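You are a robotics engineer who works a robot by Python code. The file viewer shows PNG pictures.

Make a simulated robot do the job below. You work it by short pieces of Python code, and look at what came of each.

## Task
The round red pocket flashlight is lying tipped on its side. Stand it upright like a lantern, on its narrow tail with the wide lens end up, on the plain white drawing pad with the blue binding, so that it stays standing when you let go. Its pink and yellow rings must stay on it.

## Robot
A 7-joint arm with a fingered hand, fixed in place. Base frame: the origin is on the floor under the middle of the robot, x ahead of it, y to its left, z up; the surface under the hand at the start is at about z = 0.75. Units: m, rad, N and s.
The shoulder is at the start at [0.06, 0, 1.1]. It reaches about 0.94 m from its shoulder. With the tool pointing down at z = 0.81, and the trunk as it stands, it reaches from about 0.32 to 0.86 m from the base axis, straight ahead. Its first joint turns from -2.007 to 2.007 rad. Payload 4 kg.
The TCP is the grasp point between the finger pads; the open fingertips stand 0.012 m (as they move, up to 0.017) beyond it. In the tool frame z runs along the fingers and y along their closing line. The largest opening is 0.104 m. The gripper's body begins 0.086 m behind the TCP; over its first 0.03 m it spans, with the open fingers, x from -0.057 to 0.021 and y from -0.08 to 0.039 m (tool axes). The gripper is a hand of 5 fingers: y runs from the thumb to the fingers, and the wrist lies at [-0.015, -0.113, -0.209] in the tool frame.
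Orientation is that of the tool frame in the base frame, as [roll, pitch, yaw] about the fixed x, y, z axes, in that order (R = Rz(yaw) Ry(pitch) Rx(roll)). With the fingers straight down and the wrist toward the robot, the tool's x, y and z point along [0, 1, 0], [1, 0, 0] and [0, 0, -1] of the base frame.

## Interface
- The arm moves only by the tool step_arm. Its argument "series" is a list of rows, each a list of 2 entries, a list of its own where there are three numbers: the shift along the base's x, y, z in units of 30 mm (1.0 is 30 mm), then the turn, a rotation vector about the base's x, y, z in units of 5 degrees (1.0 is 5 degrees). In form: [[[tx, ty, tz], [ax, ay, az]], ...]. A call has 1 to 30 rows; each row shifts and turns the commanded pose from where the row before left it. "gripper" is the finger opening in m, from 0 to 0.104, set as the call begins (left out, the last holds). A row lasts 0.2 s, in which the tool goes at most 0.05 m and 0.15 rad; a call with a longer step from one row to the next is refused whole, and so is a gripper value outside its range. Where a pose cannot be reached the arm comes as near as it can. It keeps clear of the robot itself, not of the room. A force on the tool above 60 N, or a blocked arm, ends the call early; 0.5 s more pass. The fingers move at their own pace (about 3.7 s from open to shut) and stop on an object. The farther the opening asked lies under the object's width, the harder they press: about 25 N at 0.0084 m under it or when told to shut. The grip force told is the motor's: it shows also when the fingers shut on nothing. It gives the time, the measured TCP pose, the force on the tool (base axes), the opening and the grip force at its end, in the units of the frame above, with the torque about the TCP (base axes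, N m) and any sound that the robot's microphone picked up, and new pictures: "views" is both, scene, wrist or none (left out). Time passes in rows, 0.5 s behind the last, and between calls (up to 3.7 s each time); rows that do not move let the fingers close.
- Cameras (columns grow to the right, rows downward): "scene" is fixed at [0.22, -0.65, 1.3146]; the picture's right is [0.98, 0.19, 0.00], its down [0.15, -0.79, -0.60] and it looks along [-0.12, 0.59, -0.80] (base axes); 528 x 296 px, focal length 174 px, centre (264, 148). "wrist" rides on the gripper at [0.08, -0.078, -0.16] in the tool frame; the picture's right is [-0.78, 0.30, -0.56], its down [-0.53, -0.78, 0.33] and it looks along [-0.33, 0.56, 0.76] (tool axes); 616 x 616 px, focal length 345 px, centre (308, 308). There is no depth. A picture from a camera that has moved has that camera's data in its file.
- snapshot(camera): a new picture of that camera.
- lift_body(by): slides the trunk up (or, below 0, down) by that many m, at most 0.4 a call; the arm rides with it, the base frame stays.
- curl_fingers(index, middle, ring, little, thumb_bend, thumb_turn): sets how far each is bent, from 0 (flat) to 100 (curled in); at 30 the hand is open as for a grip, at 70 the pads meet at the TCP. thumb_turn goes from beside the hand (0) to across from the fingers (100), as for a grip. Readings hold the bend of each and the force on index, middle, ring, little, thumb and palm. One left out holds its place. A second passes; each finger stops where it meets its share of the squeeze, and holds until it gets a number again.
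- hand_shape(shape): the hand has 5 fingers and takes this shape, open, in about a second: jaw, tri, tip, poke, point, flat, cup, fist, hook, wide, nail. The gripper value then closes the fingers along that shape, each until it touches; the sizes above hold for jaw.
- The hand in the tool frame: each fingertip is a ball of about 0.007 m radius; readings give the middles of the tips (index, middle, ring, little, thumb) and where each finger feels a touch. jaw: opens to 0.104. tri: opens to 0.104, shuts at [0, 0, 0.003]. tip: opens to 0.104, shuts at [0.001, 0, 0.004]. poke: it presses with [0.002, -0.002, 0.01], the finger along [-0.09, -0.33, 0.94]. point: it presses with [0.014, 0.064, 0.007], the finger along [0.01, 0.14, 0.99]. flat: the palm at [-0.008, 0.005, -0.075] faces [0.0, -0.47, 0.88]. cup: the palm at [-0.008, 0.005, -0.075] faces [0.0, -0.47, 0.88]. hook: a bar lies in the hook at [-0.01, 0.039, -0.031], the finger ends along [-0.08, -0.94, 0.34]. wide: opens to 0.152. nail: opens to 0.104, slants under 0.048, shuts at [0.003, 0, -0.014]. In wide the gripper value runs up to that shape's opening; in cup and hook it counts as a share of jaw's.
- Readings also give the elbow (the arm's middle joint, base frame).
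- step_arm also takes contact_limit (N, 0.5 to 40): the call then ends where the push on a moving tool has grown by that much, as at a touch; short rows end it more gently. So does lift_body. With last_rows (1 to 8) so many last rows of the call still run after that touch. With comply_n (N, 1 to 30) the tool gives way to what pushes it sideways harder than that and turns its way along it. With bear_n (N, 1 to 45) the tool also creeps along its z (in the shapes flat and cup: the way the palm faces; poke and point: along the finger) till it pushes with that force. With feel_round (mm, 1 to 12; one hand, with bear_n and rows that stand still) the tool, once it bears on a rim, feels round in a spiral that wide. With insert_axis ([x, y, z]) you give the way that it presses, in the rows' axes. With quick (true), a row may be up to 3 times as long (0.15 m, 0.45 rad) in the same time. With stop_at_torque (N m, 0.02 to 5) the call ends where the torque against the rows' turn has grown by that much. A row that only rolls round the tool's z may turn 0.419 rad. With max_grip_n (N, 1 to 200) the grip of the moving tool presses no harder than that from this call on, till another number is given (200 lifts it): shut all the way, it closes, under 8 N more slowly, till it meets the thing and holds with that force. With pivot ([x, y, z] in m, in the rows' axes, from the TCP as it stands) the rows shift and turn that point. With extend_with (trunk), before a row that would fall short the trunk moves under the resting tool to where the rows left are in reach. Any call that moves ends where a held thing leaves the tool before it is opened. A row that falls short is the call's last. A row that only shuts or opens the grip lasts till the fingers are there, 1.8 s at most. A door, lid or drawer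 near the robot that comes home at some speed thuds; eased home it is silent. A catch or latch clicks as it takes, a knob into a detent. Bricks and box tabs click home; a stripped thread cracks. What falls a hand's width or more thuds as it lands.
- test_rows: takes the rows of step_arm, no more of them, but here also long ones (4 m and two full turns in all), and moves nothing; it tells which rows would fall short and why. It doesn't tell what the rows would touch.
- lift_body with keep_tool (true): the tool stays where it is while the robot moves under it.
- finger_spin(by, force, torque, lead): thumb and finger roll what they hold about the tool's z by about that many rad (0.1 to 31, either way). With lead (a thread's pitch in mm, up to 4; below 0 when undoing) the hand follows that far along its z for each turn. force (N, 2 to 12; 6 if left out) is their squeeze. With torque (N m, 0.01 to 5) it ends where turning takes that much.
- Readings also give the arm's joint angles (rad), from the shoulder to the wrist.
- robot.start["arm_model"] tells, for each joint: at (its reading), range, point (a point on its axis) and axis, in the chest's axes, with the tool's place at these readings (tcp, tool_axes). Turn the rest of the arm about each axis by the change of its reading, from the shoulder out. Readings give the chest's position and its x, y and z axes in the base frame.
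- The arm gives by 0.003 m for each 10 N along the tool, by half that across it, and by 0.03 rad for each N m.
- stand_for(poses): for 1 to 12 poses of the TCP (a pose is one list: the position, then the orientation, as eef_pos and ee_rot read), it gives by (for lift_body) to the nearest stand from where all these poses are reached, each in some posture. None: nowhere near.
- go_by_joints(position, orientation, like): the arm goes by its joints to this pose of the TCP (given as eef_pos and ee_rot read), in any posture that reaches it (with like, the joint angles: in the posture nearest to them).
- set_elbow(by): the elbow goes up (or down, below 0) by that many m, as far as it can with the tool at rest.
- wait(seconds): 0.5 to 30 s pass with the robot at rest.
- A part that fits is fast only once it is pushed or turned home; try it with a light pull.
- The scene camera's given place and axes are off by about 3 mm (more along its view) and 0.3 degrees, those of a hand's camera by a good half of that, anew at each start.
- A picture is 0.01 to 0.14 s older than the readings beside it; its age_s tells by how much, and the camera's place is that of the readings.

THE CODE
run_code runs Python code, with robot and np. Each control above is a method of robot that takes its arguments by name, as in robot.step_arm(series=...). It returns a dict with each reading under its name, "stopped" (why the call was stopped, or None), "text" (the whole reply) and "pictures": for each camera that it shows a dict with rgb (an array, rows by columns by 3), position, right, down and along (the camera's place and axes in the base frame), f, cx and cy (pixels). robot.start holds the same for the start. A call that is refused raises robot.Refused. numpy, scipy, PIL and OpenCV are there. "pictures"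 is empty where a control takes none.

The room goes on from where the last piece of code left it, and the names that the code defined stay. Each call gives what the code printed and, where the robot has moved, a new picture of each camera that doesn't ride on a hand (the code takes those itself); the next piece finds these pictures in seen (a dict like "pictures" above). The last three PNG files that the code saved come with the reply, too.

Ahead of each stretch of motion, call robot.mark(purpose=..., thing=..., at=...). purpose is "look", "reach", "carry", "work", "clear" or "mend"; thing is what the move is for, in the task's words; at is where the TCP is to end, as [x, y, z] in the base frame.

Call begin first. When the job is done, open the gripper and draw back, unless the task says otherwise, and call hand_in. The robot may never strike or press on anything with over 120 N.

Request:
begin()

```text
The code runs in /workdir/runs/start0.
time: 0.0
eef_pos: [0.6211, -0.2408, 0.9491]
ee_rot: [-3.139, 0.0, 1.571]
contact_force: [1.0, 0.6, 0.9]
moment: [0.01, 0.0, 0.03]
width: 0.1038
grip_force: 0.1
shape: jaw
bend: [30.0, 30.0, 30.0, 30.0, 30.0, 97.0]
finger forces: [0.1, 0.0, 0.0, 0.1, 0.0, 0.1]
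fingertips: [[0.0062, 0.0585, 0.0023], [-0.0105, 0.0594, 0.0041], [-0.028, 0.0593, 0.0], [-0.0433, 0.0565, -0.0196], [0.0001, -0.0588, 0.0019]]
joint angles: [0.616, 0.716, 0.143, 1.484, 0.541, 0.435, -0.97]
elbow: [0.2481, -0.1327, 1.3613]
trunk travel left (down, up): [-0.68, 0.31]
chest position: [0.0011, -0.0006, 1.0992]
chest axes: [[1.0, 0.0, -0.0016], [0.0, 1.0, 0.0003], [0.0016, -0.0003, 1.0]]
at 0 s; pictures: scene
```

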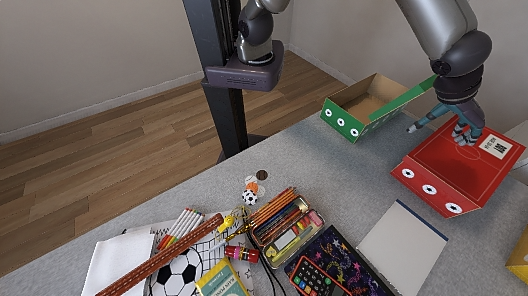

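```python
from PIL import Image
import pprint
print({k:v for k,v in robot.start.items() if k not in('pictures','text')})
s=robot.snapshot(camera='scene'); S0=s['pictures']['scene']
w=robot.snapshot(camera='wrist'); W0=w['pictures']['wrist']
for P in (S0,W0): print({k:v for k,v in P.items() if k!='rgb'})
Image.fromarray(S0['rgb']).resize((1584,888),Image.LANCZOS).save('s.png')
Image.fromarray(W0['rgb']).resize((1232,1232),Image.LANCZOS).save('w.png')
Image.fromarray(S0['rgb'][205:296,180:320]).resize((1400,910),Image.BICUBIC).save('sc.png')
```

```text
{'stopped': None, 'time': 0.0, 'eef_pos': [0.6211, -0.2408, 0.9491], 'ee_rot': [-3.139, 0.0, 1.571], 'contact_force': [1.0, 0.6, 0.9], 'moment': [0.01, 0.0, 0.03], 'width': 0.1038, 'grip_force': 0.1, 'shape': 'jaw', 'bend': [30.0, 30.0, 30.0, 30.0, 30.0, 97.0], 'finger forces': [0.1, 0.0, 0.0, 0.1, 0.0, 0.1], 'fingertips': [[0.0062, 0.0585, 0.0023], [-0.0105, 0.0594, 0.0041], [-0.028, 0.0593, 0.0], [-0.0433, 0.0565, -0.0196], [0.0001, -0.0588, 0.0019]], 'joint angles': [0.616, 0.716, 0.143, 1.484, 0.541, 0.435, -0.97], 'elbow': [0.2481, -0.1327, 1.3613], 'trunk travel left (down, up)': [-0.68, 0.31], 'chest position': [0.0011, -0.0006, 1.0992], 'chest axes': [[1.0, 0.0, -0.0016], [0.0, 1.0, 0.0003], [0.0016, -0.0003, 1.0]], 'arm_model': {'at': [0.61593, 0.71611, 0.14312, 1.48318, 0.5414, 0.43389, -0.97005], 'range': [[-1.95477, 1.95477], [-0.31416, 2.70526], [-2.56563, 2.56563], [0.03491, 2.6529], [-2.86234, 2.86234], [-2.00713, 2.00713], [-3.00197, 3.00197]], 'point': [[0.0584, 0.0003, -0.0998], [0.0583, 0.0004, 0.0002], [0.1144, -0.0394, 0.0795], [0.2454, -0.1323, 0.2646], [0.3279, -0.1711, 0.1996], [0.5033, -0.2537, 0.0616], [0.5456, -0.2538, 0.0058]], 'axis': [[0.0016, -0.0003, -1.0], [0.5777, 0.8163, 0.0006], [0.5346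, -0.379, 0.7554], [0.4838, 0.8701, 0.0941], [0.7371, -0.3471, -0.5799], [0.6578, 0.5653, 0.4977], [0.6036, -0.0003, -0.7973]], 'slides': [False, False, False, False, False, False, False], 'tcp': [0.6173, -0.2388, -0.1474], 'tool_axes': [[0.0001, 1.0, -0.0003], [1.0, -0.0001, 0.0022], [0.0022, -0.0003, -1.0]]}}
{'position': array([ 0.22  , -0.65  ,  1.3146]), 'right': array([0.9812, 0.193 , 0.    ]), 'down': array([ 0.1546, -0.7861, -0.5984]), 'along': array([-0.1155,  0.5871, -0.8012]), 'f': 173.8, 'cx': 264.0, 'cy': 148.0, 'age_s': 0.038}
{'position': array([ 0.5437, -0.1602,  1.1112]), 'right': array([ 0.296 , -0.7771,  0.5553]), 'down': array([-0.7776, -0.5337, -0.3325]), 'along': array([ 0.5548, -0.3334, -0.7623]), 'f': 344.9, 'cx': 308.0, 'cy': 308.0, 'age_s': 0.051}
at 0 s; pictures: s.png, w.png, sc.png
```

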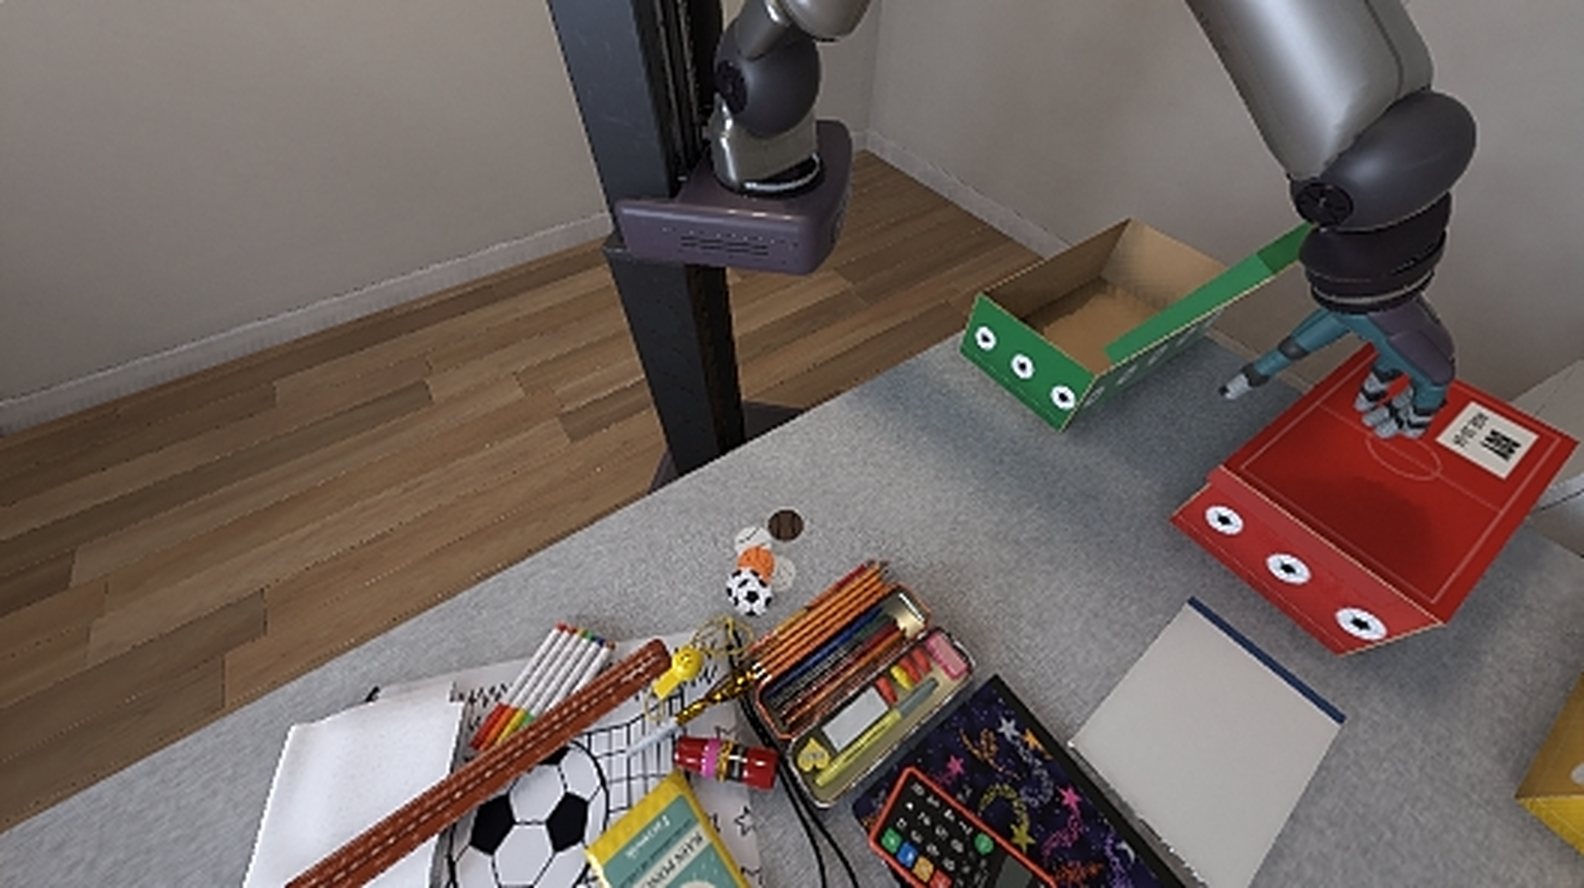

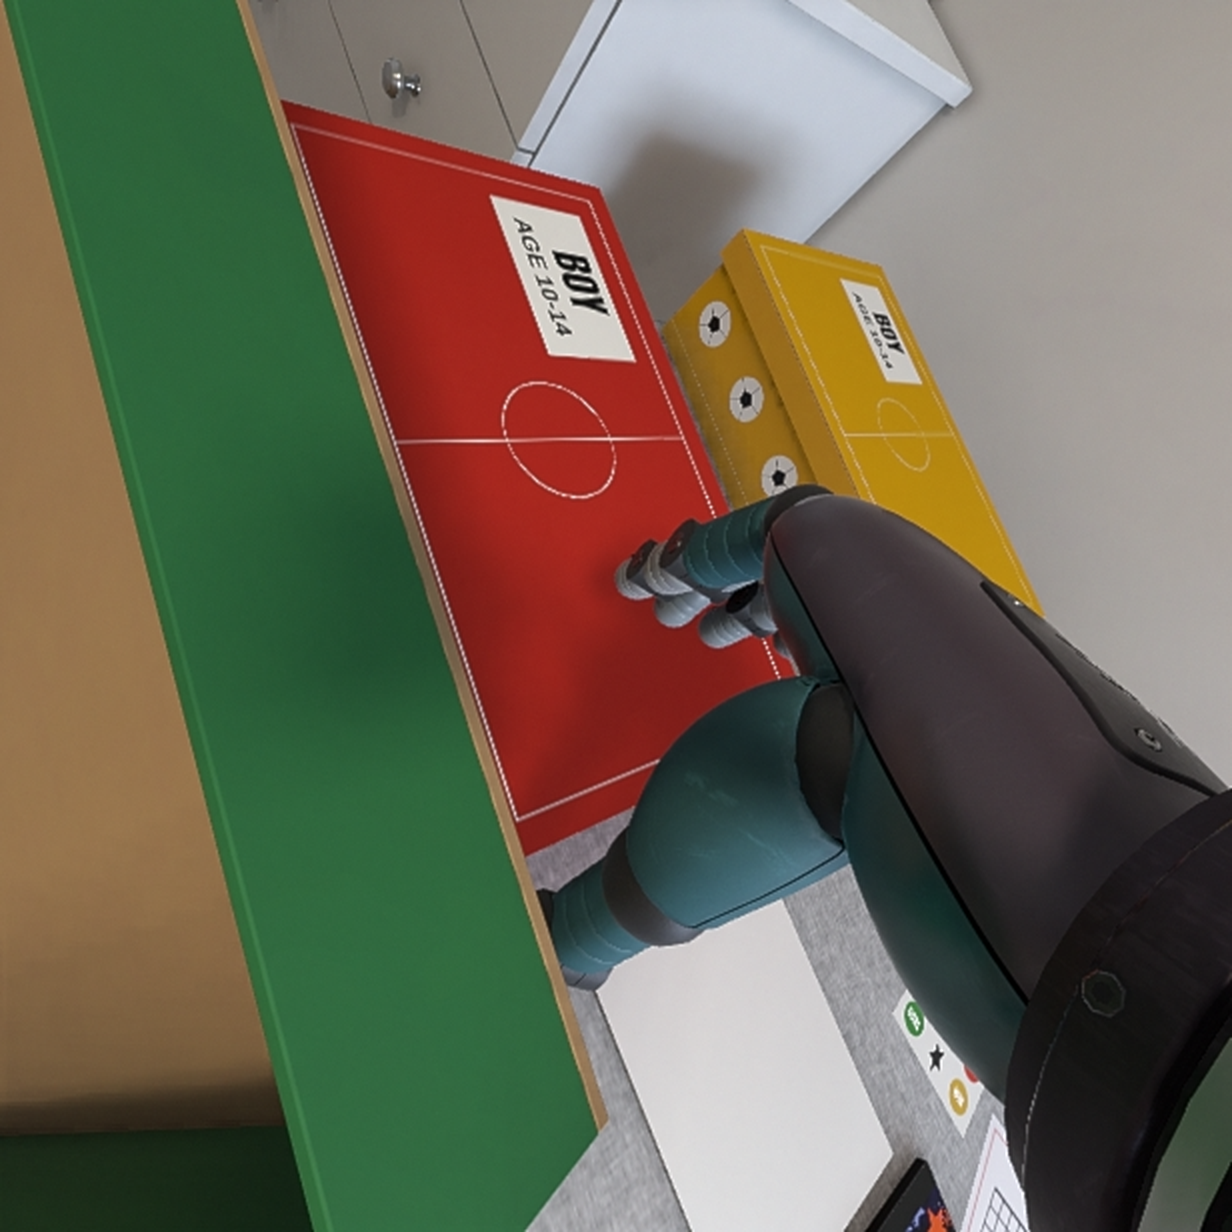

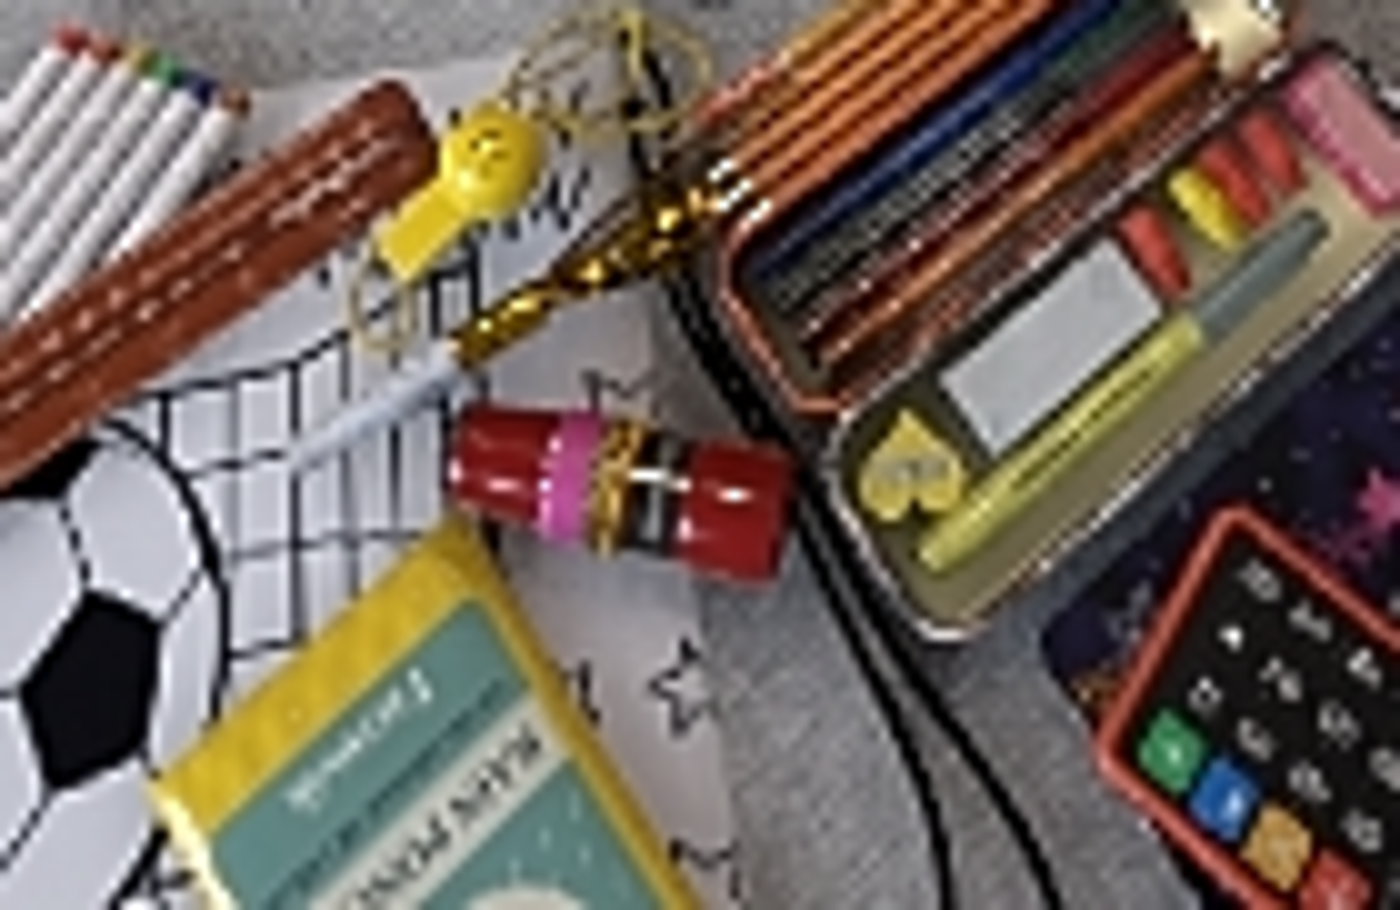

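```python
import cv2
from scipy.spatial.transform import Rotation as Rot
def ray(P,u,v):
    d=np.array(P['along'])+np.array(P['right'])*(u-P['cx'])/P['f']+np.array(P['down'])*(v-P['cy'])/P['f']
    return np.array(P['position']),d/np.linalg.norm(d)
def onz(P,u,v,z):
    o,d=ray(P,u,v); return o+d*(z-o[2])/d[2]
def proj(P,X):
    X=np.asarray(X,float)-np.array(P['position'])
    a=X@np.array(P['along'])
    return np.stack([P['cx']+P['f']*(X@np.array(P['right']))/a,P['cy']+P['f']*(X@np.array(P['down']))/a],-1)
def tri(obs):
    A=np.zeros((3,3));b=np.zeros(3)
    for P,u,v in obs:
        o,d=ray(P,u,v);M=np.eye(3)-np.outer(d,d);A+=M;b+=M@o
    X=np.linalg.solve(A,b)
    return X,[np.round(proj(P,X)-[u,v],1) for P,u,v in obs]
def topmap(P,x0,x1,y0,y1,z,res,name,grid=0.05):
    xs=np.arange(x0,x1,res);ys=np.arange(y1,y0,-res)
    X,Y=np.meshgrid(xs,ys)
    uv=proj(P,np.stack([X,Y,np.full_like(X,z)],-1)).astype(np.float32)-0.5
    im=cv2.remap(np.ascontiguousarray(P['rgb']),uv[...,0],uv[...,1],cv2.INTER_CUBIC)
    for g in np.arange(np.ceil(x0/grid)*grid,x1,grid):
        c=int((g-x0)/res);cv2.line(im,(c,0),(c,im.shape[0]),(0,255,255),1);cv2.putText(im,'%.2f'%g,(c+2,12),0,0.4,(0,255,0),1)
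    for g in np.arange(np.ceil(y0/grid)*grid,y1,grid):
        c=int((y1-g)/res);cv2.line(im,(0,c),(im.shape[1],c),(0,255,255),1);cv2.putText(im,'%.2f'%g,(2,c-2),0,0.4,(0,255,0),1)
    Image.fromarray(im).save(name)
np.set_printoptions(precision=4,suppress=True)
topmap(S0,-0.2,1.1,-0.8,0.3,0.75,0.001,'map.png',0.1)
print('tail',onz(S0,225.3,251,0.765),'head',onz(S0,259,257,0.765))
for p in [(397.5,199.5),(448.5,239.5),(356,248)]: print('pad',onz(S0,*p,0.755))
print('pad corner',tri([(S0,356,248),(W0,350,630)]))
print('red box',tri([(S0,525.5,147.5),(W0,299,93.5)]), tri([(S0,408,156),(W0,259,410)]))
print('green lid corner',tri([(S0,369,116),(W0,303,562)]))
print('pad by wrist', onz(W0,446,578,0.755),onz(W0,298,495,0.755),onz(W0,345,615,0.755),onz(W0,390,452,0.755))
```

```text
tail [ 0.1048 -0.6128  0.765 ] head [ 0.1982 -0.6086  0.765 ]
pad [ 0.6112 -0.3627  0.755 ]
pad [ 0.7251 -0.4604  0.755 ]
pad [ 0.4608 -0.5342  0.755 ]
pad corner (array([ 0.4854, -0.5268,  0.7095]), [array([1.8, 1.1]), array([-3.2,  4.1])])
red box (array([ 0.9903, -0.1521,  0.863 ]), [array([ 0.5, -0.1]), array([-0.4,  0.8])]) (array([ 0.6141, -0.2594,  0.859 ]), [array([2.3, 0.4]), array([-6. ,  5.1])])
green lid corner (array([ 0.4947, -0.2341,  0.9731]), [array([20.1,  3.4]), array([-108.2,  160.6])])
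pad by wrist [ 0.5724 -0.6329  0.755 ] [ 0.59   -0.3832  0.755 ] [ 0.506  -0.4783  0.755 ] [ 0.6829 -0.5034  0.755 ]
at 0 s; pictures: map.png
```

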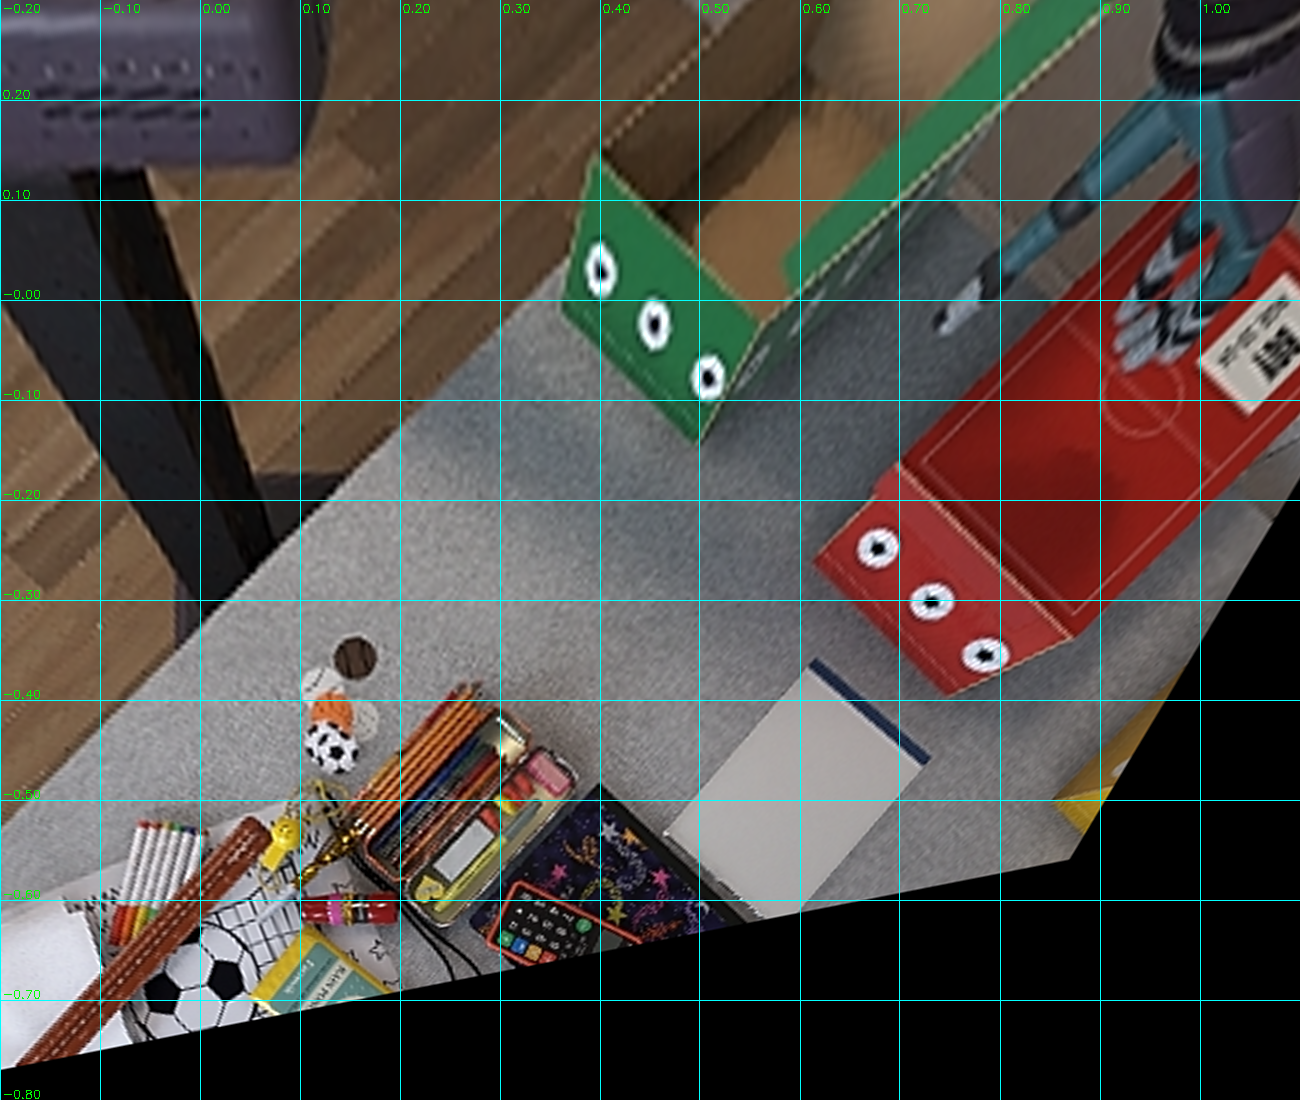

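```python
print('green lid corner',tri([(S0,425,91.5),(W0,303,562)]))
Image.fromarray(S0['rgb'][50:170,310:500]).resize((1520,960),Image.BICUBIC).save('sc.png')
def Rof(r): return Rot.from_euler('xyz',r['ee_rot']).as_matrix()
def frame(a,h,th):
    a=np.array(a,float);a/=np.linalg.norm(a);h=np.array(h,float);h-=a*(a@h);h/=np.linalg.norm(h)
    t=np.radians(th)
    x=np.cos(t)*a+np.sin(t)*h; z=np.cos(t)*h-np.sin(t)*a
    return np.stack([x,np.cross(z,x),z],1)
def rows_from(poses,p0,R0):
    rows=[]
    for p,R in poses:
        rows.append([list((np.array(p)-p0)/0.03),list(Rot.from_matrix(R@R0.T).as_rotvec()/np.radians(5))]);p0=np.array(p);R0=R
    return [[[float(x) for x in a],[float(x) for x in b]] for a,b in rows]
def slerp(R0,R1,s): return Rot.from_rotvec(Rot.from_matrix(R1@R0.T).as_rotvec()*s).as_matrix()@R0
def bez(pts,s):
    pts=[np.array(p,float) for p in pts]
    while len(pts)>1: pts=[a*(1-s)+b*s for a,b in zip(pts[:-1],pts[1:])]
    return pts[0]
p0=np.array(robot.start['eef_pos']);R0=Rof(robot.start)
camT=R0.T@(W0['position']-p0); camR=R0.T@np.stack([W0['right'],W0['down'],W0['along']],1)
def wcam(p,R):
    M=R@camR
    return dict(position=np.array(p)+R@camT,right=M[:,0],down=M[:,1],along=M[:,2],f=W0['f'],cx=308,cy=308)
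for th in (15,25):
    Rg=frame([1,0.04,0],[0,0,-1],th)
    pg=np.array([0.155,-0.611,0.768])
    pp=pg+[0.01,0,0.10]
    print(th,proj(wcam(pp,Rg),[[0.105,-0.613,0.765],[0.198,-0.609,0.765]]),wcam(pp,Rg)['position'])
    for az in (-30,-10,10):
        Rp=frame([0,0,1],[np.cos(np.radians(az)),np.sin(np.radians(az)),0],th)
        t=robot.test_rows(series=rows_from([(pp,Rg),(pg,Rg),(pp,Rg),([0.59,-0.5,0.88],Rp),([0.59,-0.5,0.81],Rp)],p0,R0))
        print(az,t['text'])
```

```text
green lid corner (array([ 0.5432, -0.2041,  1.0498]), [array([-0.5, -0. ]), array([ 4.3, -4.6])])
15 [[255.6325 417.2675]
 [164.7748 359.7625]] [ 0.2816 -0.5285  1.0035]
-30 every row is in reach
fingertips at the last pose, as now bent (base frame): [[0.563, -0.551, 0.817], [0.559, -0.55, 0.8], [0.552, -0.546, 0.785], [0.534, -0.533, 0.775], [0.619, -0.448, 0.811]]
-10 every row is in reach
fingertips at the last pose, as now bent (base frame): [[0.582, -0.556, 0.817], [0.579, -0.557, 0.8], [0.571, -0.555, 0.785], [0.549, -0.549, 0.775], [0.6, -0.441, 0.811]]
10 every row is in reach
fingertips at the last pose, as now bent (base frame): [[0.602, -0.555, 0.817], [0.599, -0.556, 0.8], [0.591, -0.558, 0.785], [0.569, -0.56, 0.775], [0.58, -0.44, 0.811]]
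25 [[233.3427 407.1708]
 [148.3963 345.0708]] [ 0.3033 -0.5276  0.9807]
-30 every row is in reach
fingertips at the last pose, as now bent (base frame): [[0.564, -0.551, 0.816], [0.558, -0.549, 0.8], [0.548, -0.543, 0.786], [0.529, -0.53, 0.781], [0.619, -0.448, 0.811]]
-10 every row is in reach
fingertips at the last pose, as now bent (base frame): [[0.583, -0.556, 0.816], [0.577, -0.556, 0.8], [0.566, -0.554, 0.786], [0.543, -0.548, 0.781], [0.6, -0.441, 0.811]]
10 every row is in reach
fingertips at the last pose, as now bent (base frame): [[0.603, -0.555, 0.816], [0.597, -0.557, 0.8], [0.587, -0.559, 0.786], [0.563, -0.561, 0.781], [0.58, -0.44, 0.811]]
at 0 s; pictures: scene, sc.png
```

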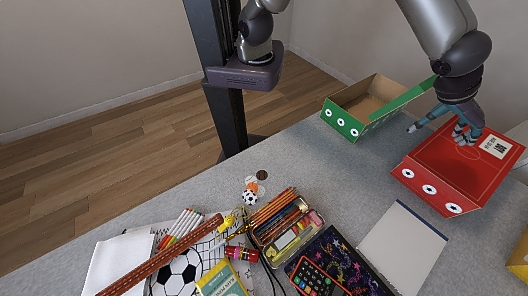

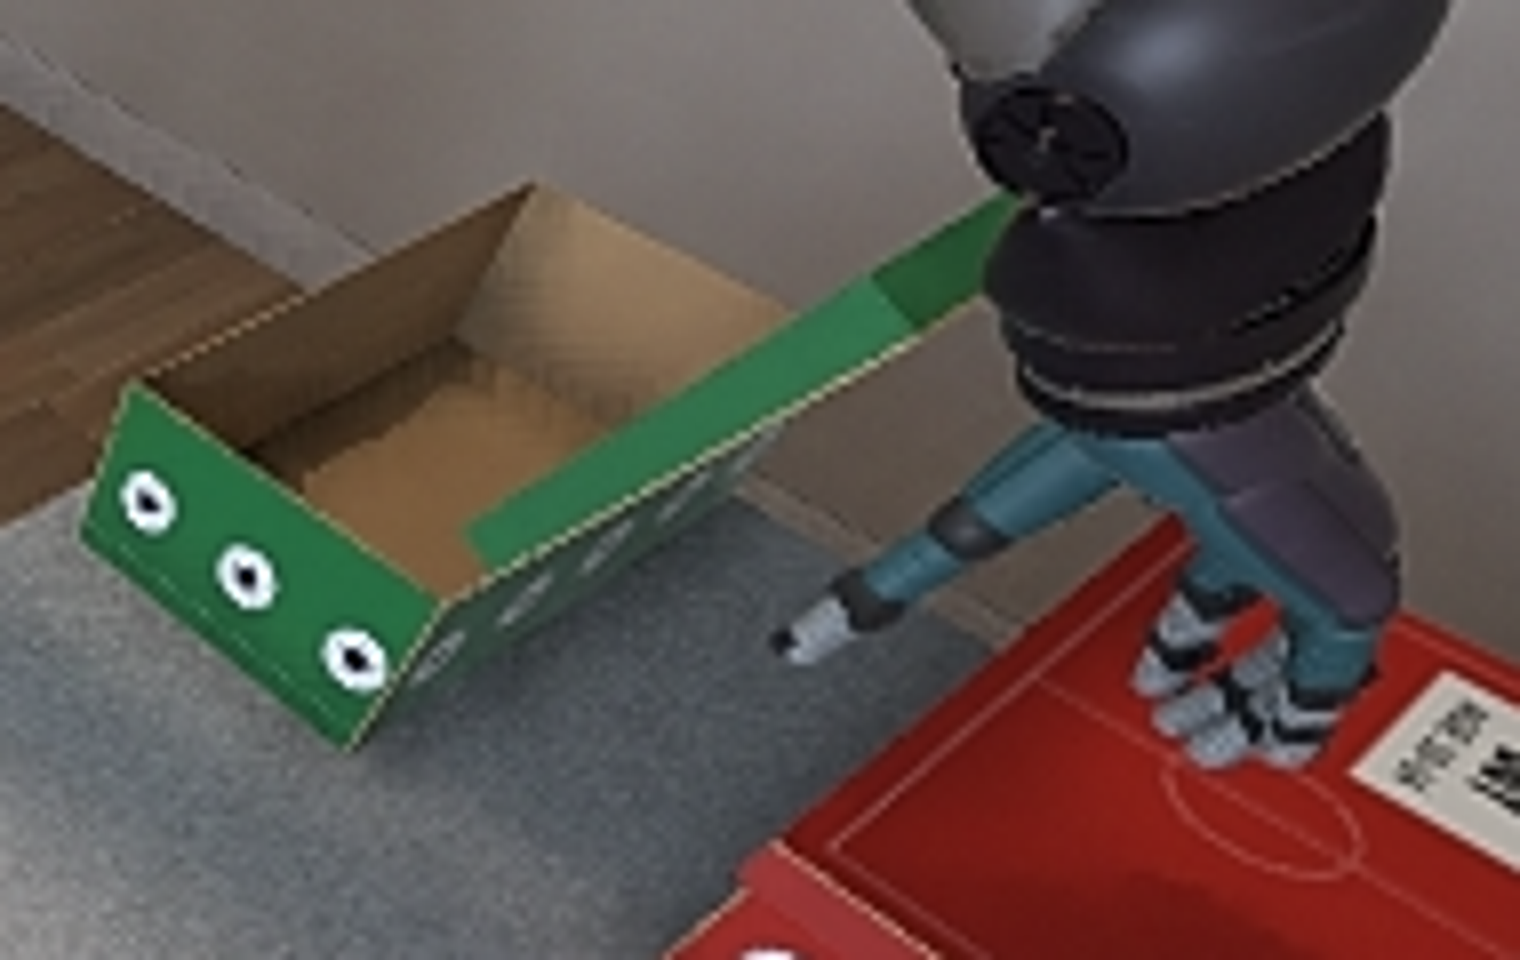

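```python
def show(r):
    for k in ('stopped','time','eef_pos','ee_rot','contact_force','moment','width','grip_force','bend','finger forces','fingertips','joint angles','elbow'):
        print(k,r.get(k))
def sm(s): 
    s=np.clip(s,0,1); return s*s*(3-2*s)
TH=20
Rg=frame([1,0.04,0],[0,0,-1],TH)
pp=np.array([0.175,-0.610,0.87])
N=22
poses=[]
for i in range(1,N+1):
    t=i/N; s=0.45*t+0.55*sm(t)
    poses.append((bez([p0,[0.62,-0.44,0.975],[0.27,-0.60,0.99],pp],s),slerp(R0,Rg,0.5*sm((t-0.14)/0.86)+0.5*np.clip((t-0.14)/0.86,0,1))))
rows=rows_from(poses,p0,R0)
print(max(np.linalg.norm(r[0]) for r in rows)*0.03,max(np.linalg.norm(r[1]) for r in rows)*np.radians(5))
t=robot.test_rows(series=rows);print(t['text'])
if t['text'].startswith('every row'):
    robot.mark(purpose='reach',thing='red pocket flashlight',at=[0.155,-0.611,0.768])
    r=robot.hand_shape(shape='tri')
    r=robot.step_arm(series=rows,gripper=0.062,views='both');print(r['text'])
    W1=r['pictures']['wrist'];S1=r['pictures']['scene']
    Image.fromarray(W1['rgb']).resize((1232,1232),Image.LANCZOS).save('w.png')
```

```text
0.04156712801679959 0.10313514911239904
every row is in reach
fingertips at the last pose, as now bent (base frame): [[0.18, -0.666, 0.867], [0.164, -0.668, 0.872], [0.149, -0.668, 0.881], [0.142, -0.667, 0.904], [0.17, -0.55, 0.869]]
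time: 6.7
eef_pos: [0.1729, -0.6077, 0.872]
ee_rot: [3.14, 0.351, 0.037]
contact_force: [0.2, -0.1, 0.0]
moment: [0.03, -0.03, -0.02]
width: 0.0618
grip_force: 0.1
shape: tri
bend: [46.0, 47.0, 95.0, 96.0, 46.0, 100.0]
finger forces: [0.1, 0.1, 0.0, 0.0, 0.1, 0.0]
fingertips: [[0.0089, 0.0376, 0.0038], [-0.0085, 0.0375, 0.0043], [-0.0244, -0.007, -0.0546], [-0.037, -0.0087, -0.0619], [0.0002, -0.0397, 0.0025]]
joint angles: [0.717, 1.089, -0.846, 1.471, 0.555, 0.3, -0.089]
elbow: [0.2954, -0.2033, 1.2632]
joints allow a turn about the tool's z of: [1.92, -2.269]
trunk travel left (down, up): [-0.68, 0.31]
chest position: [0.0013, -0.0017, 1.0995]
chest axes: [[1.0, 0.0, -0.001], [0.0, 1.0, 0.0012], [0.001, -0.0012, 1.0]]
at 7 s; pictures: scene, w.png
```

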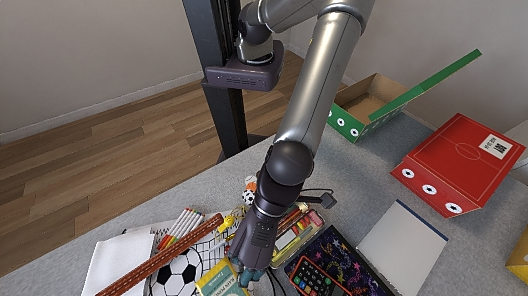

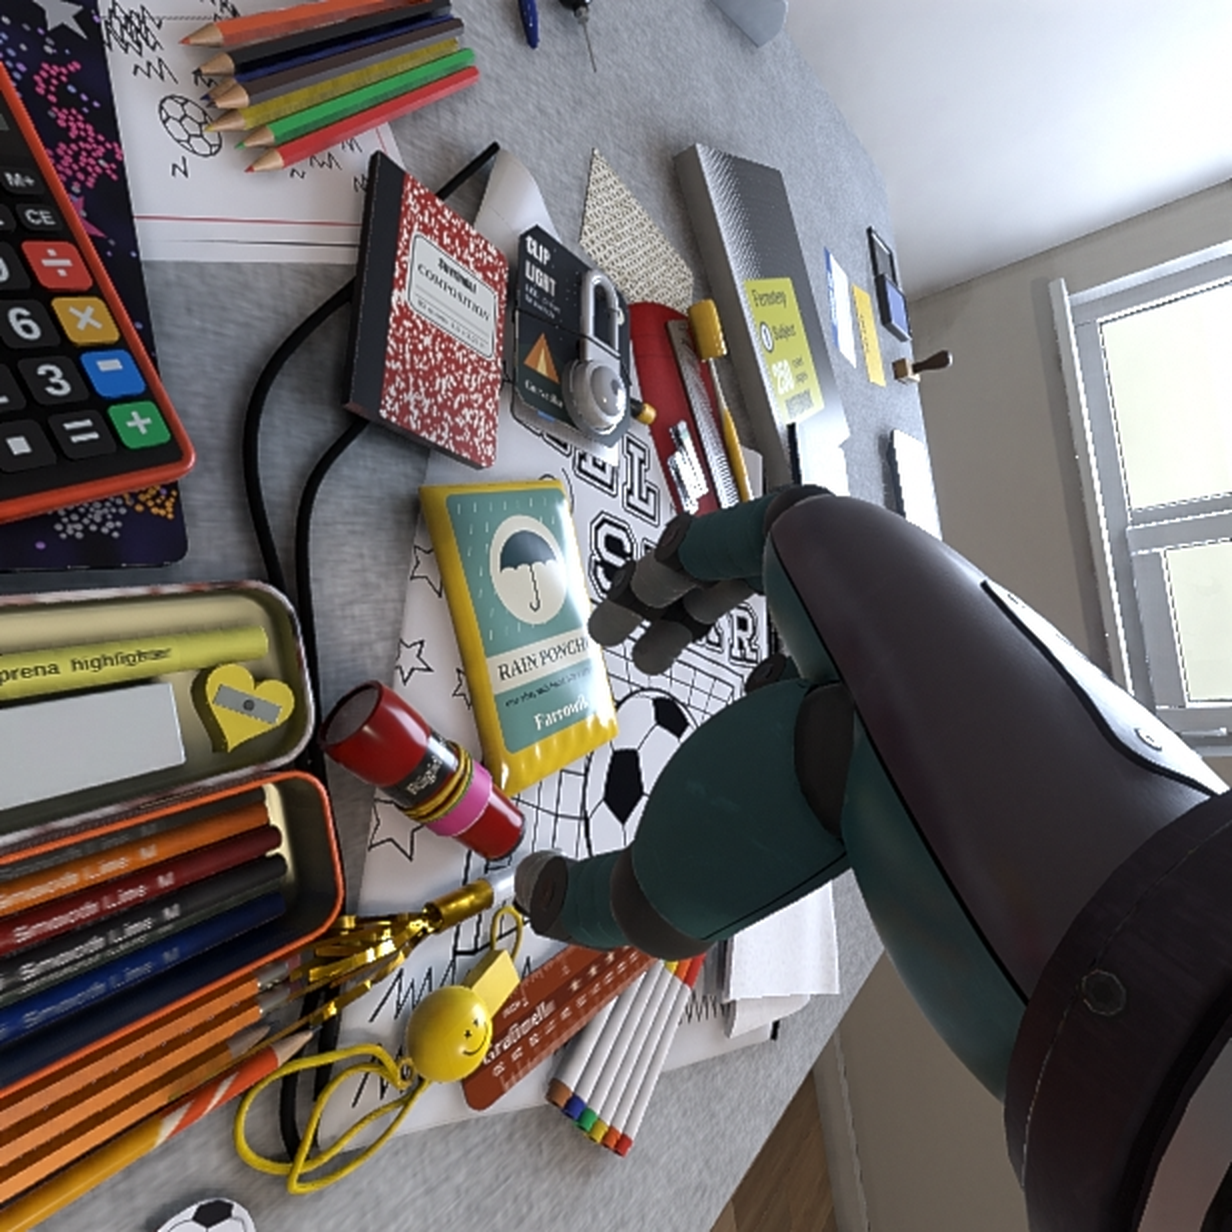

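```python
w=robot.snapshot(camera='wrist');W1=w['pictures']['wrist'];print(w['text'])
def crop(P,u0,u1,v0,v1,k,name,pts=None,gamma=1):
    a=(255*(P['rgb'][v0:v1,u0:u1]/255.)**gamma).astype(np.uint8)
    im=np.array(Image.fromarray(a).resize(((u1-u0)*k,(v1-v0)*k),Image.BICUBIC))
    if pts is not None:
        for u,v in proj(P,pts): cv2.circle(im,(int((u-u0)*k),int((v-v0)*k)),1,(0,255,0),-1)
    Image.fromarray(im).save(name)
crop(W1,140,290,320,460,8,'wc.png',gamma=0.7)
print('star',tri([(S0,248.8,273.7),(W1,205.5,330)]))
print('pentagon',tri([(S0,189,274),(W1,312,393)]))
print('heart',tri([(S0,271,252),(W1,123,353)]))
print('plus',tri([(S0,297,280.5),(W1,70,213)]))
print('lens',tri([(S0,258.5,256.7),(W1,176,357)]))
topmap(W1,0.05,0.25,-0.70,-0.52,0.75,0.0002,'m1.png',0.02)
topmap(S0,0.05,0.25,-0.70,-0.52,0.75,0.0002,'m0.png',0.02)
```

```text
taken
star (array([ 0.1789, -0.6486,  0.7595]), [array([-0.2, -0.4]), array([-0.3, -1.3])])
pentagon (array([ 0.0263, -0.6787,  0.7568]), [array([-0.1, -0.6]), array([-0.2, -1.3])])
heart (array([ 0.2269, -0.5916,  0.7768]), [array([-0.2, -0.3]), array([-0.3, -1.6])])
plus (array([ 0.2997, -0.6391,  0.7747]), [array([-0.5, -0.3]), array([-1.4, -2.3])])
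lens (array([ 0.1967, -0.6087,  0.7785]), [array([-0.2, -0.3]), array([-0.2, -1.1])])
at 7 s; pictures: wc.png, m1.png, m0.png
```

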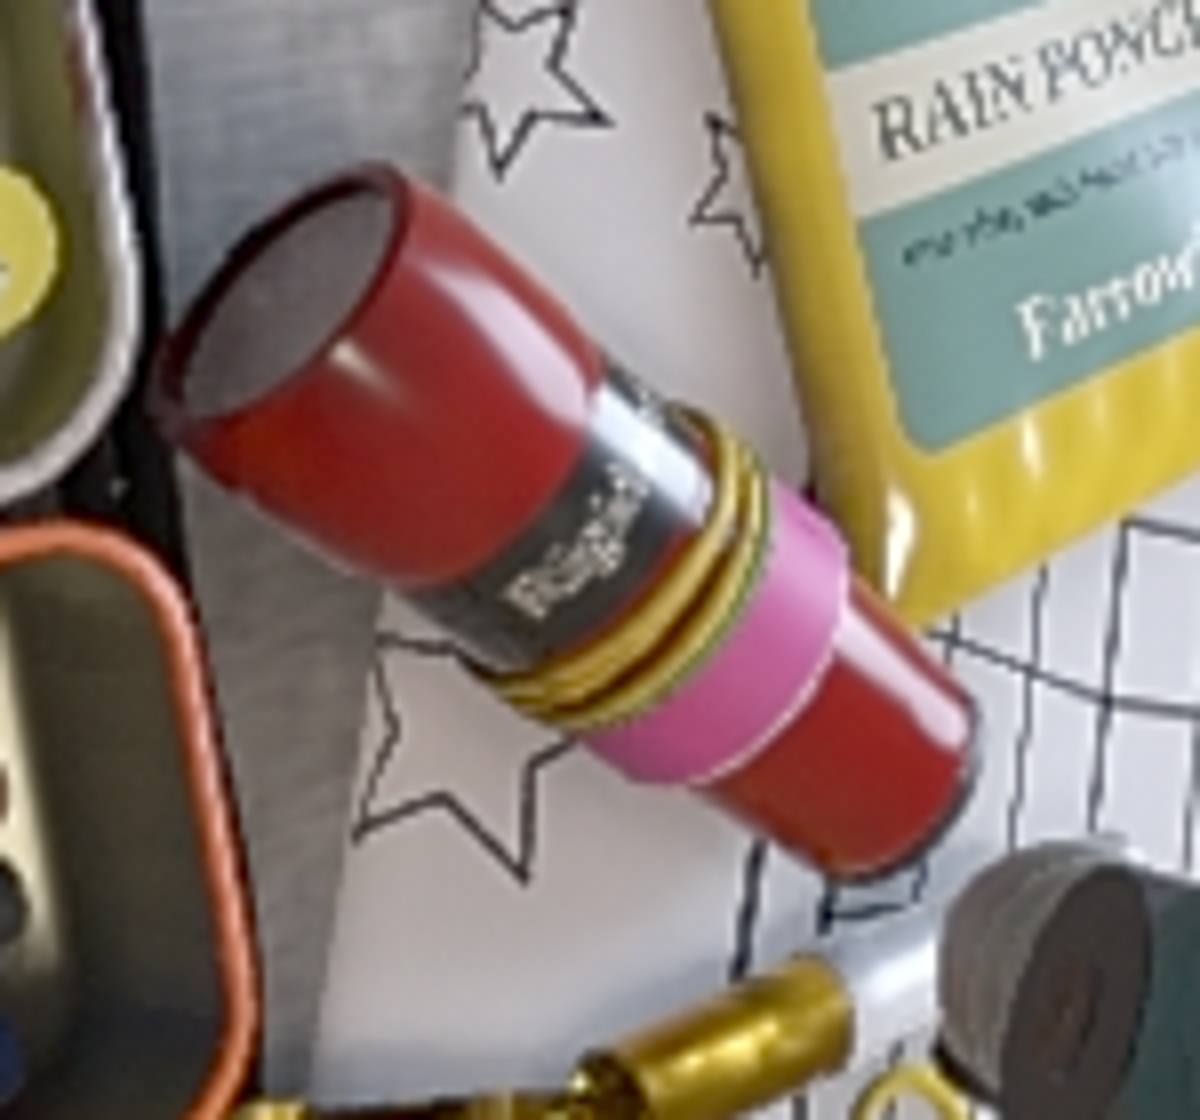

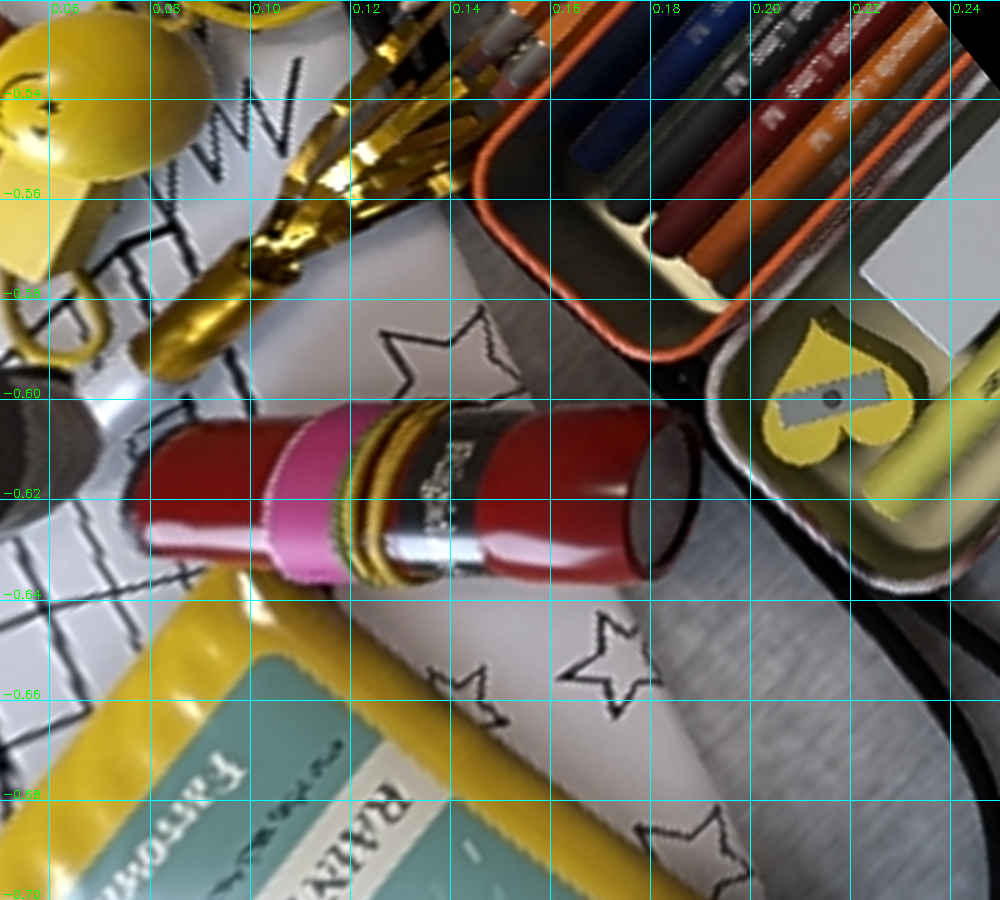

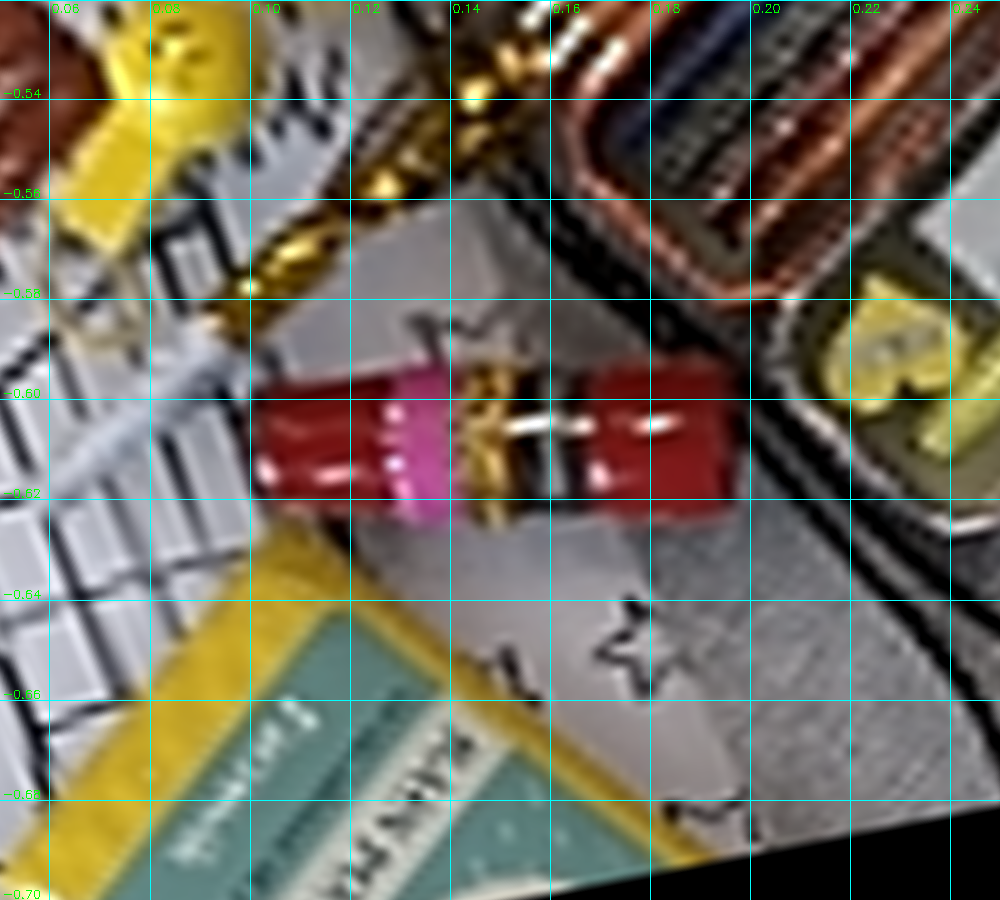

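```python
cmd_p,cmd_R=pp.copy(),Rg.copy()
def go(poses,**kw):
    global cmd_p,cmd_R
    rows=rows_from(poses,cmd_p,cmd_R)
    r=robot.step_arm(series=rows,**kw)
    if r['stopped'] is None: cmd_p,cmd_R=np.array(poses[-1][0],float),poses[-1][1]
    else: cmd_p,cmd_R=np.array(r['eef_pos']),Rof(r)
    return r
def line(p,R,n):
    return [(cmd_p+(np.array(p)-cmd_p)*s,slerp(cmd_R,R,s)) for s in [0.5*(i/n)+0.5*sm(i/n) for i in range(1,n+1)]]
TH=28
Rg=frame([1,0.02,0],[0,0,-1],TH)
robot.mark(purpose='reach',thing='red pocket flashlight',at=[0.147,-0.611,0.773])
r=go(line([0.156,-0.612,0.812],Rg,5),gripper=0.05,views='both');show(r);r2=r
W2=robot.snapshot(camera='wrist')['pictures']['wrist'];S2=r['pictures']['scene']
Image.fromarray(W2['rgb']).resize((1232,1232),Image.LANCZOS).save('w.png')
```

```text
stopped None
time 8.2
eef_pos [0.1551, -0.6099, 0.8129]
ee_rot [-3.139, 0.487, 0.025]
contact_force [0.4, 0.4, -0.8]
moment [-0.01, 0.0, 0.01]
width 0.049
grip_force 0.0
bend [51.0, 51.0, 95.0, 96.0, 52.0, 100.0]
finger forces [0.1, 0.0, 0.0, 0.0, 0.1, 0.0]
fingertips [[0.009, 0.0323, 0.0045], [-0.0088, 0.0324, 0.0039], [-0.0244, -0.007, -0.0546], [-0.0367, -0.0081, -0.0619], [0.0001, -0.0325, 0.0036]]
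joint angles [0.674, 1.306, -0.93, 1.412, 0.546, 0.29, 0.021]
elbow [0.3234, -0.2113, 1.1913]
at 8 s; pictures: scene, w.png
```

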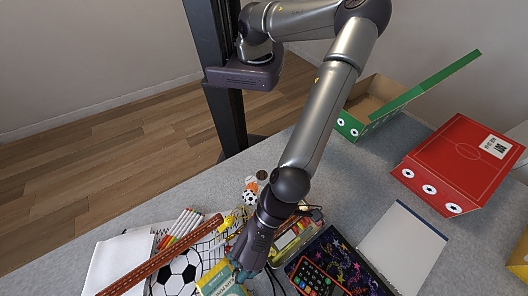

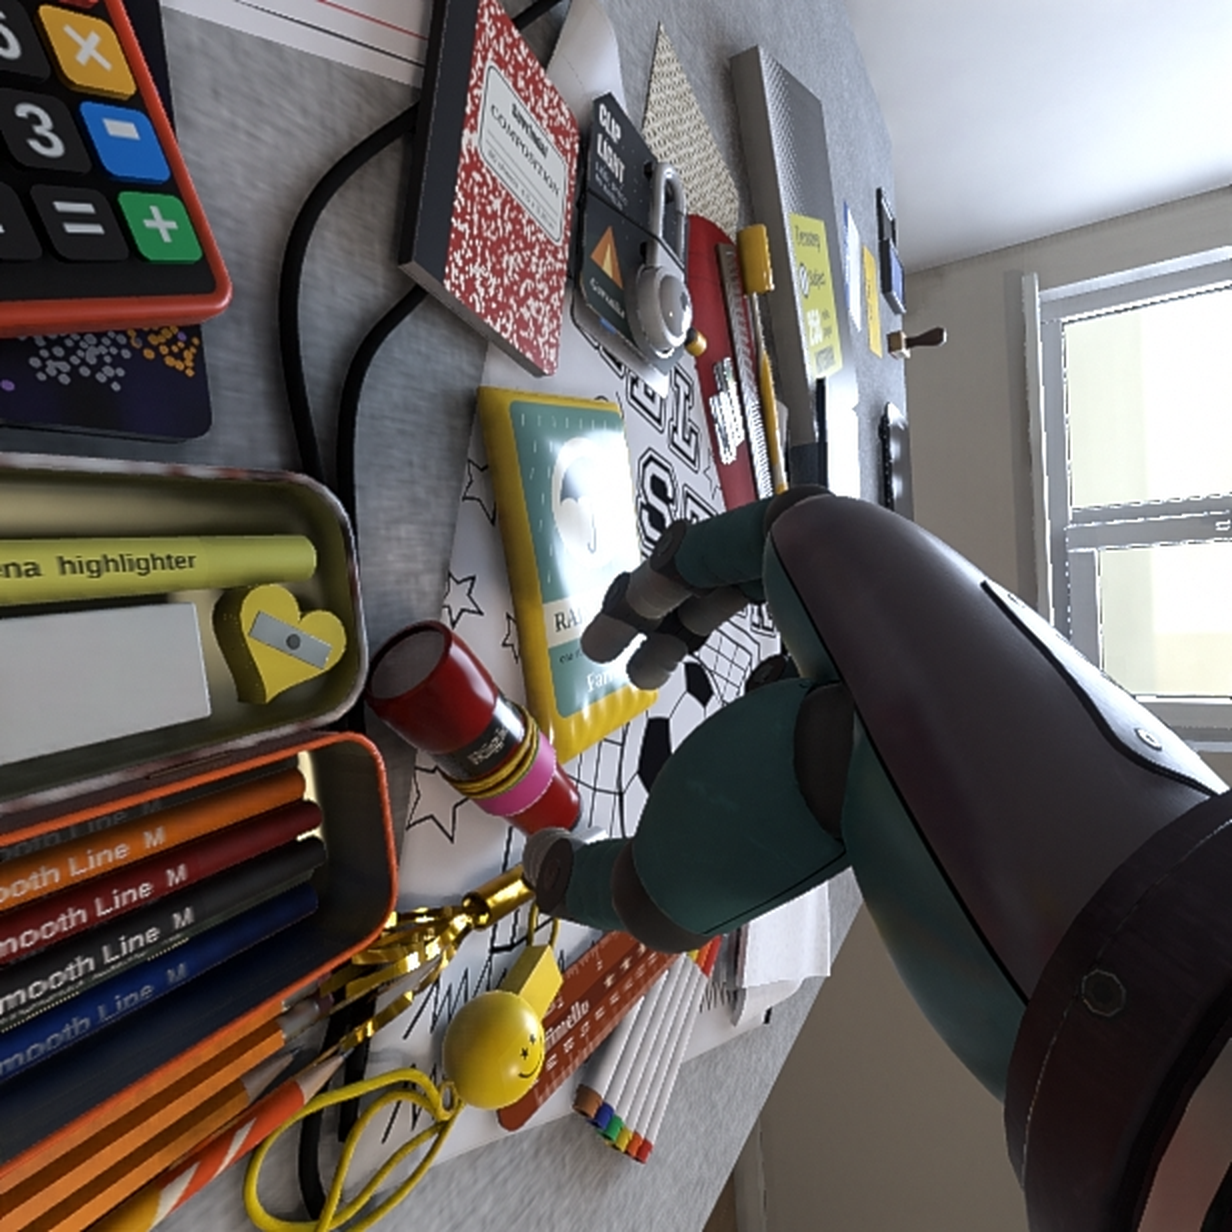

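```python
def patch(P,x,y,z,h=0.015,res=0.0005,blur=0):
    g=np.arange(-h,h,res);X,Y=np.meshgrid(x+g,y+g)
    uv=proj(P,np.stack([X,Y,np.full_like(X,z)],-1)).astype(np.float32)-0.5
    im=cv2.remap(cv2.cvtColor(np.ascontiguousarray(P['rgb']),cv2.COLOR_RGB2GRAY).astype(np.float32),uv[...,0],uv[...,1],cv2.INTER_CUBIC)
    return im-cv2.GaussianBlur(im,(0,0),6)
for nm,x,y,h in [('star',0.174,-0.653,0.011),('star2',0.138,-0.586,0.008),('zig',0.105,-0.535,0.008),('star3',0.19,-0.695,0.012),('carpet',0.22,-0.68,0.015),('carpet2',0.29,-0.70,0.015)]:
    out=[]
    for z in np.arange(0.74,0.77,0.0005):
        a=patch(W1,x,y,z,h);b=patch(W2,x,y,z,h);out.append((float(np.corrcoef(a.ravel(),b.ravel())[0,1]),round(z,4)))
    print(nm,max(out))
print('heart',tri([(W2,146.3,320.5),(W1,123.8,352.8)]))
print('plus',tri([(W2,80.5,112.5),(W1,70,213)]))
print('lens',tri([(W2,204.5,331),(W1,175.7,357.3)]))
crop(W2,165,315,295,435,8,'wc2.png',gamma=0.7)
```

```text
star (0.9014080120358764, np.float64(0.756))
star2 (0.9213365114492462, np.float64(0.756))
zig (0.8750076481819632, np.float64(0.7575))
star3 (0.802574918547405, np.float64(0.7545))
carpet (0.9459024684273627, np.float64(0.7525))
carpet2 (0.948979606253466, np.float64(0.754))
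heart (array([ 0.2258, -0.5915,  0.7765]), [array([0. , 0.3]), array([ 0. , -0.3])])
plus (array([ 0.2987, -0.6382,  0.7756]), [array([0.6, 0.7]), array([-0.4, -0.4])])
lens (array([ 0.1942, -0.6097,  0.7741]), [array([0. , 0.1]), array([ 0. , -0.1])])
at 8 s; pictures: wc2.png
```

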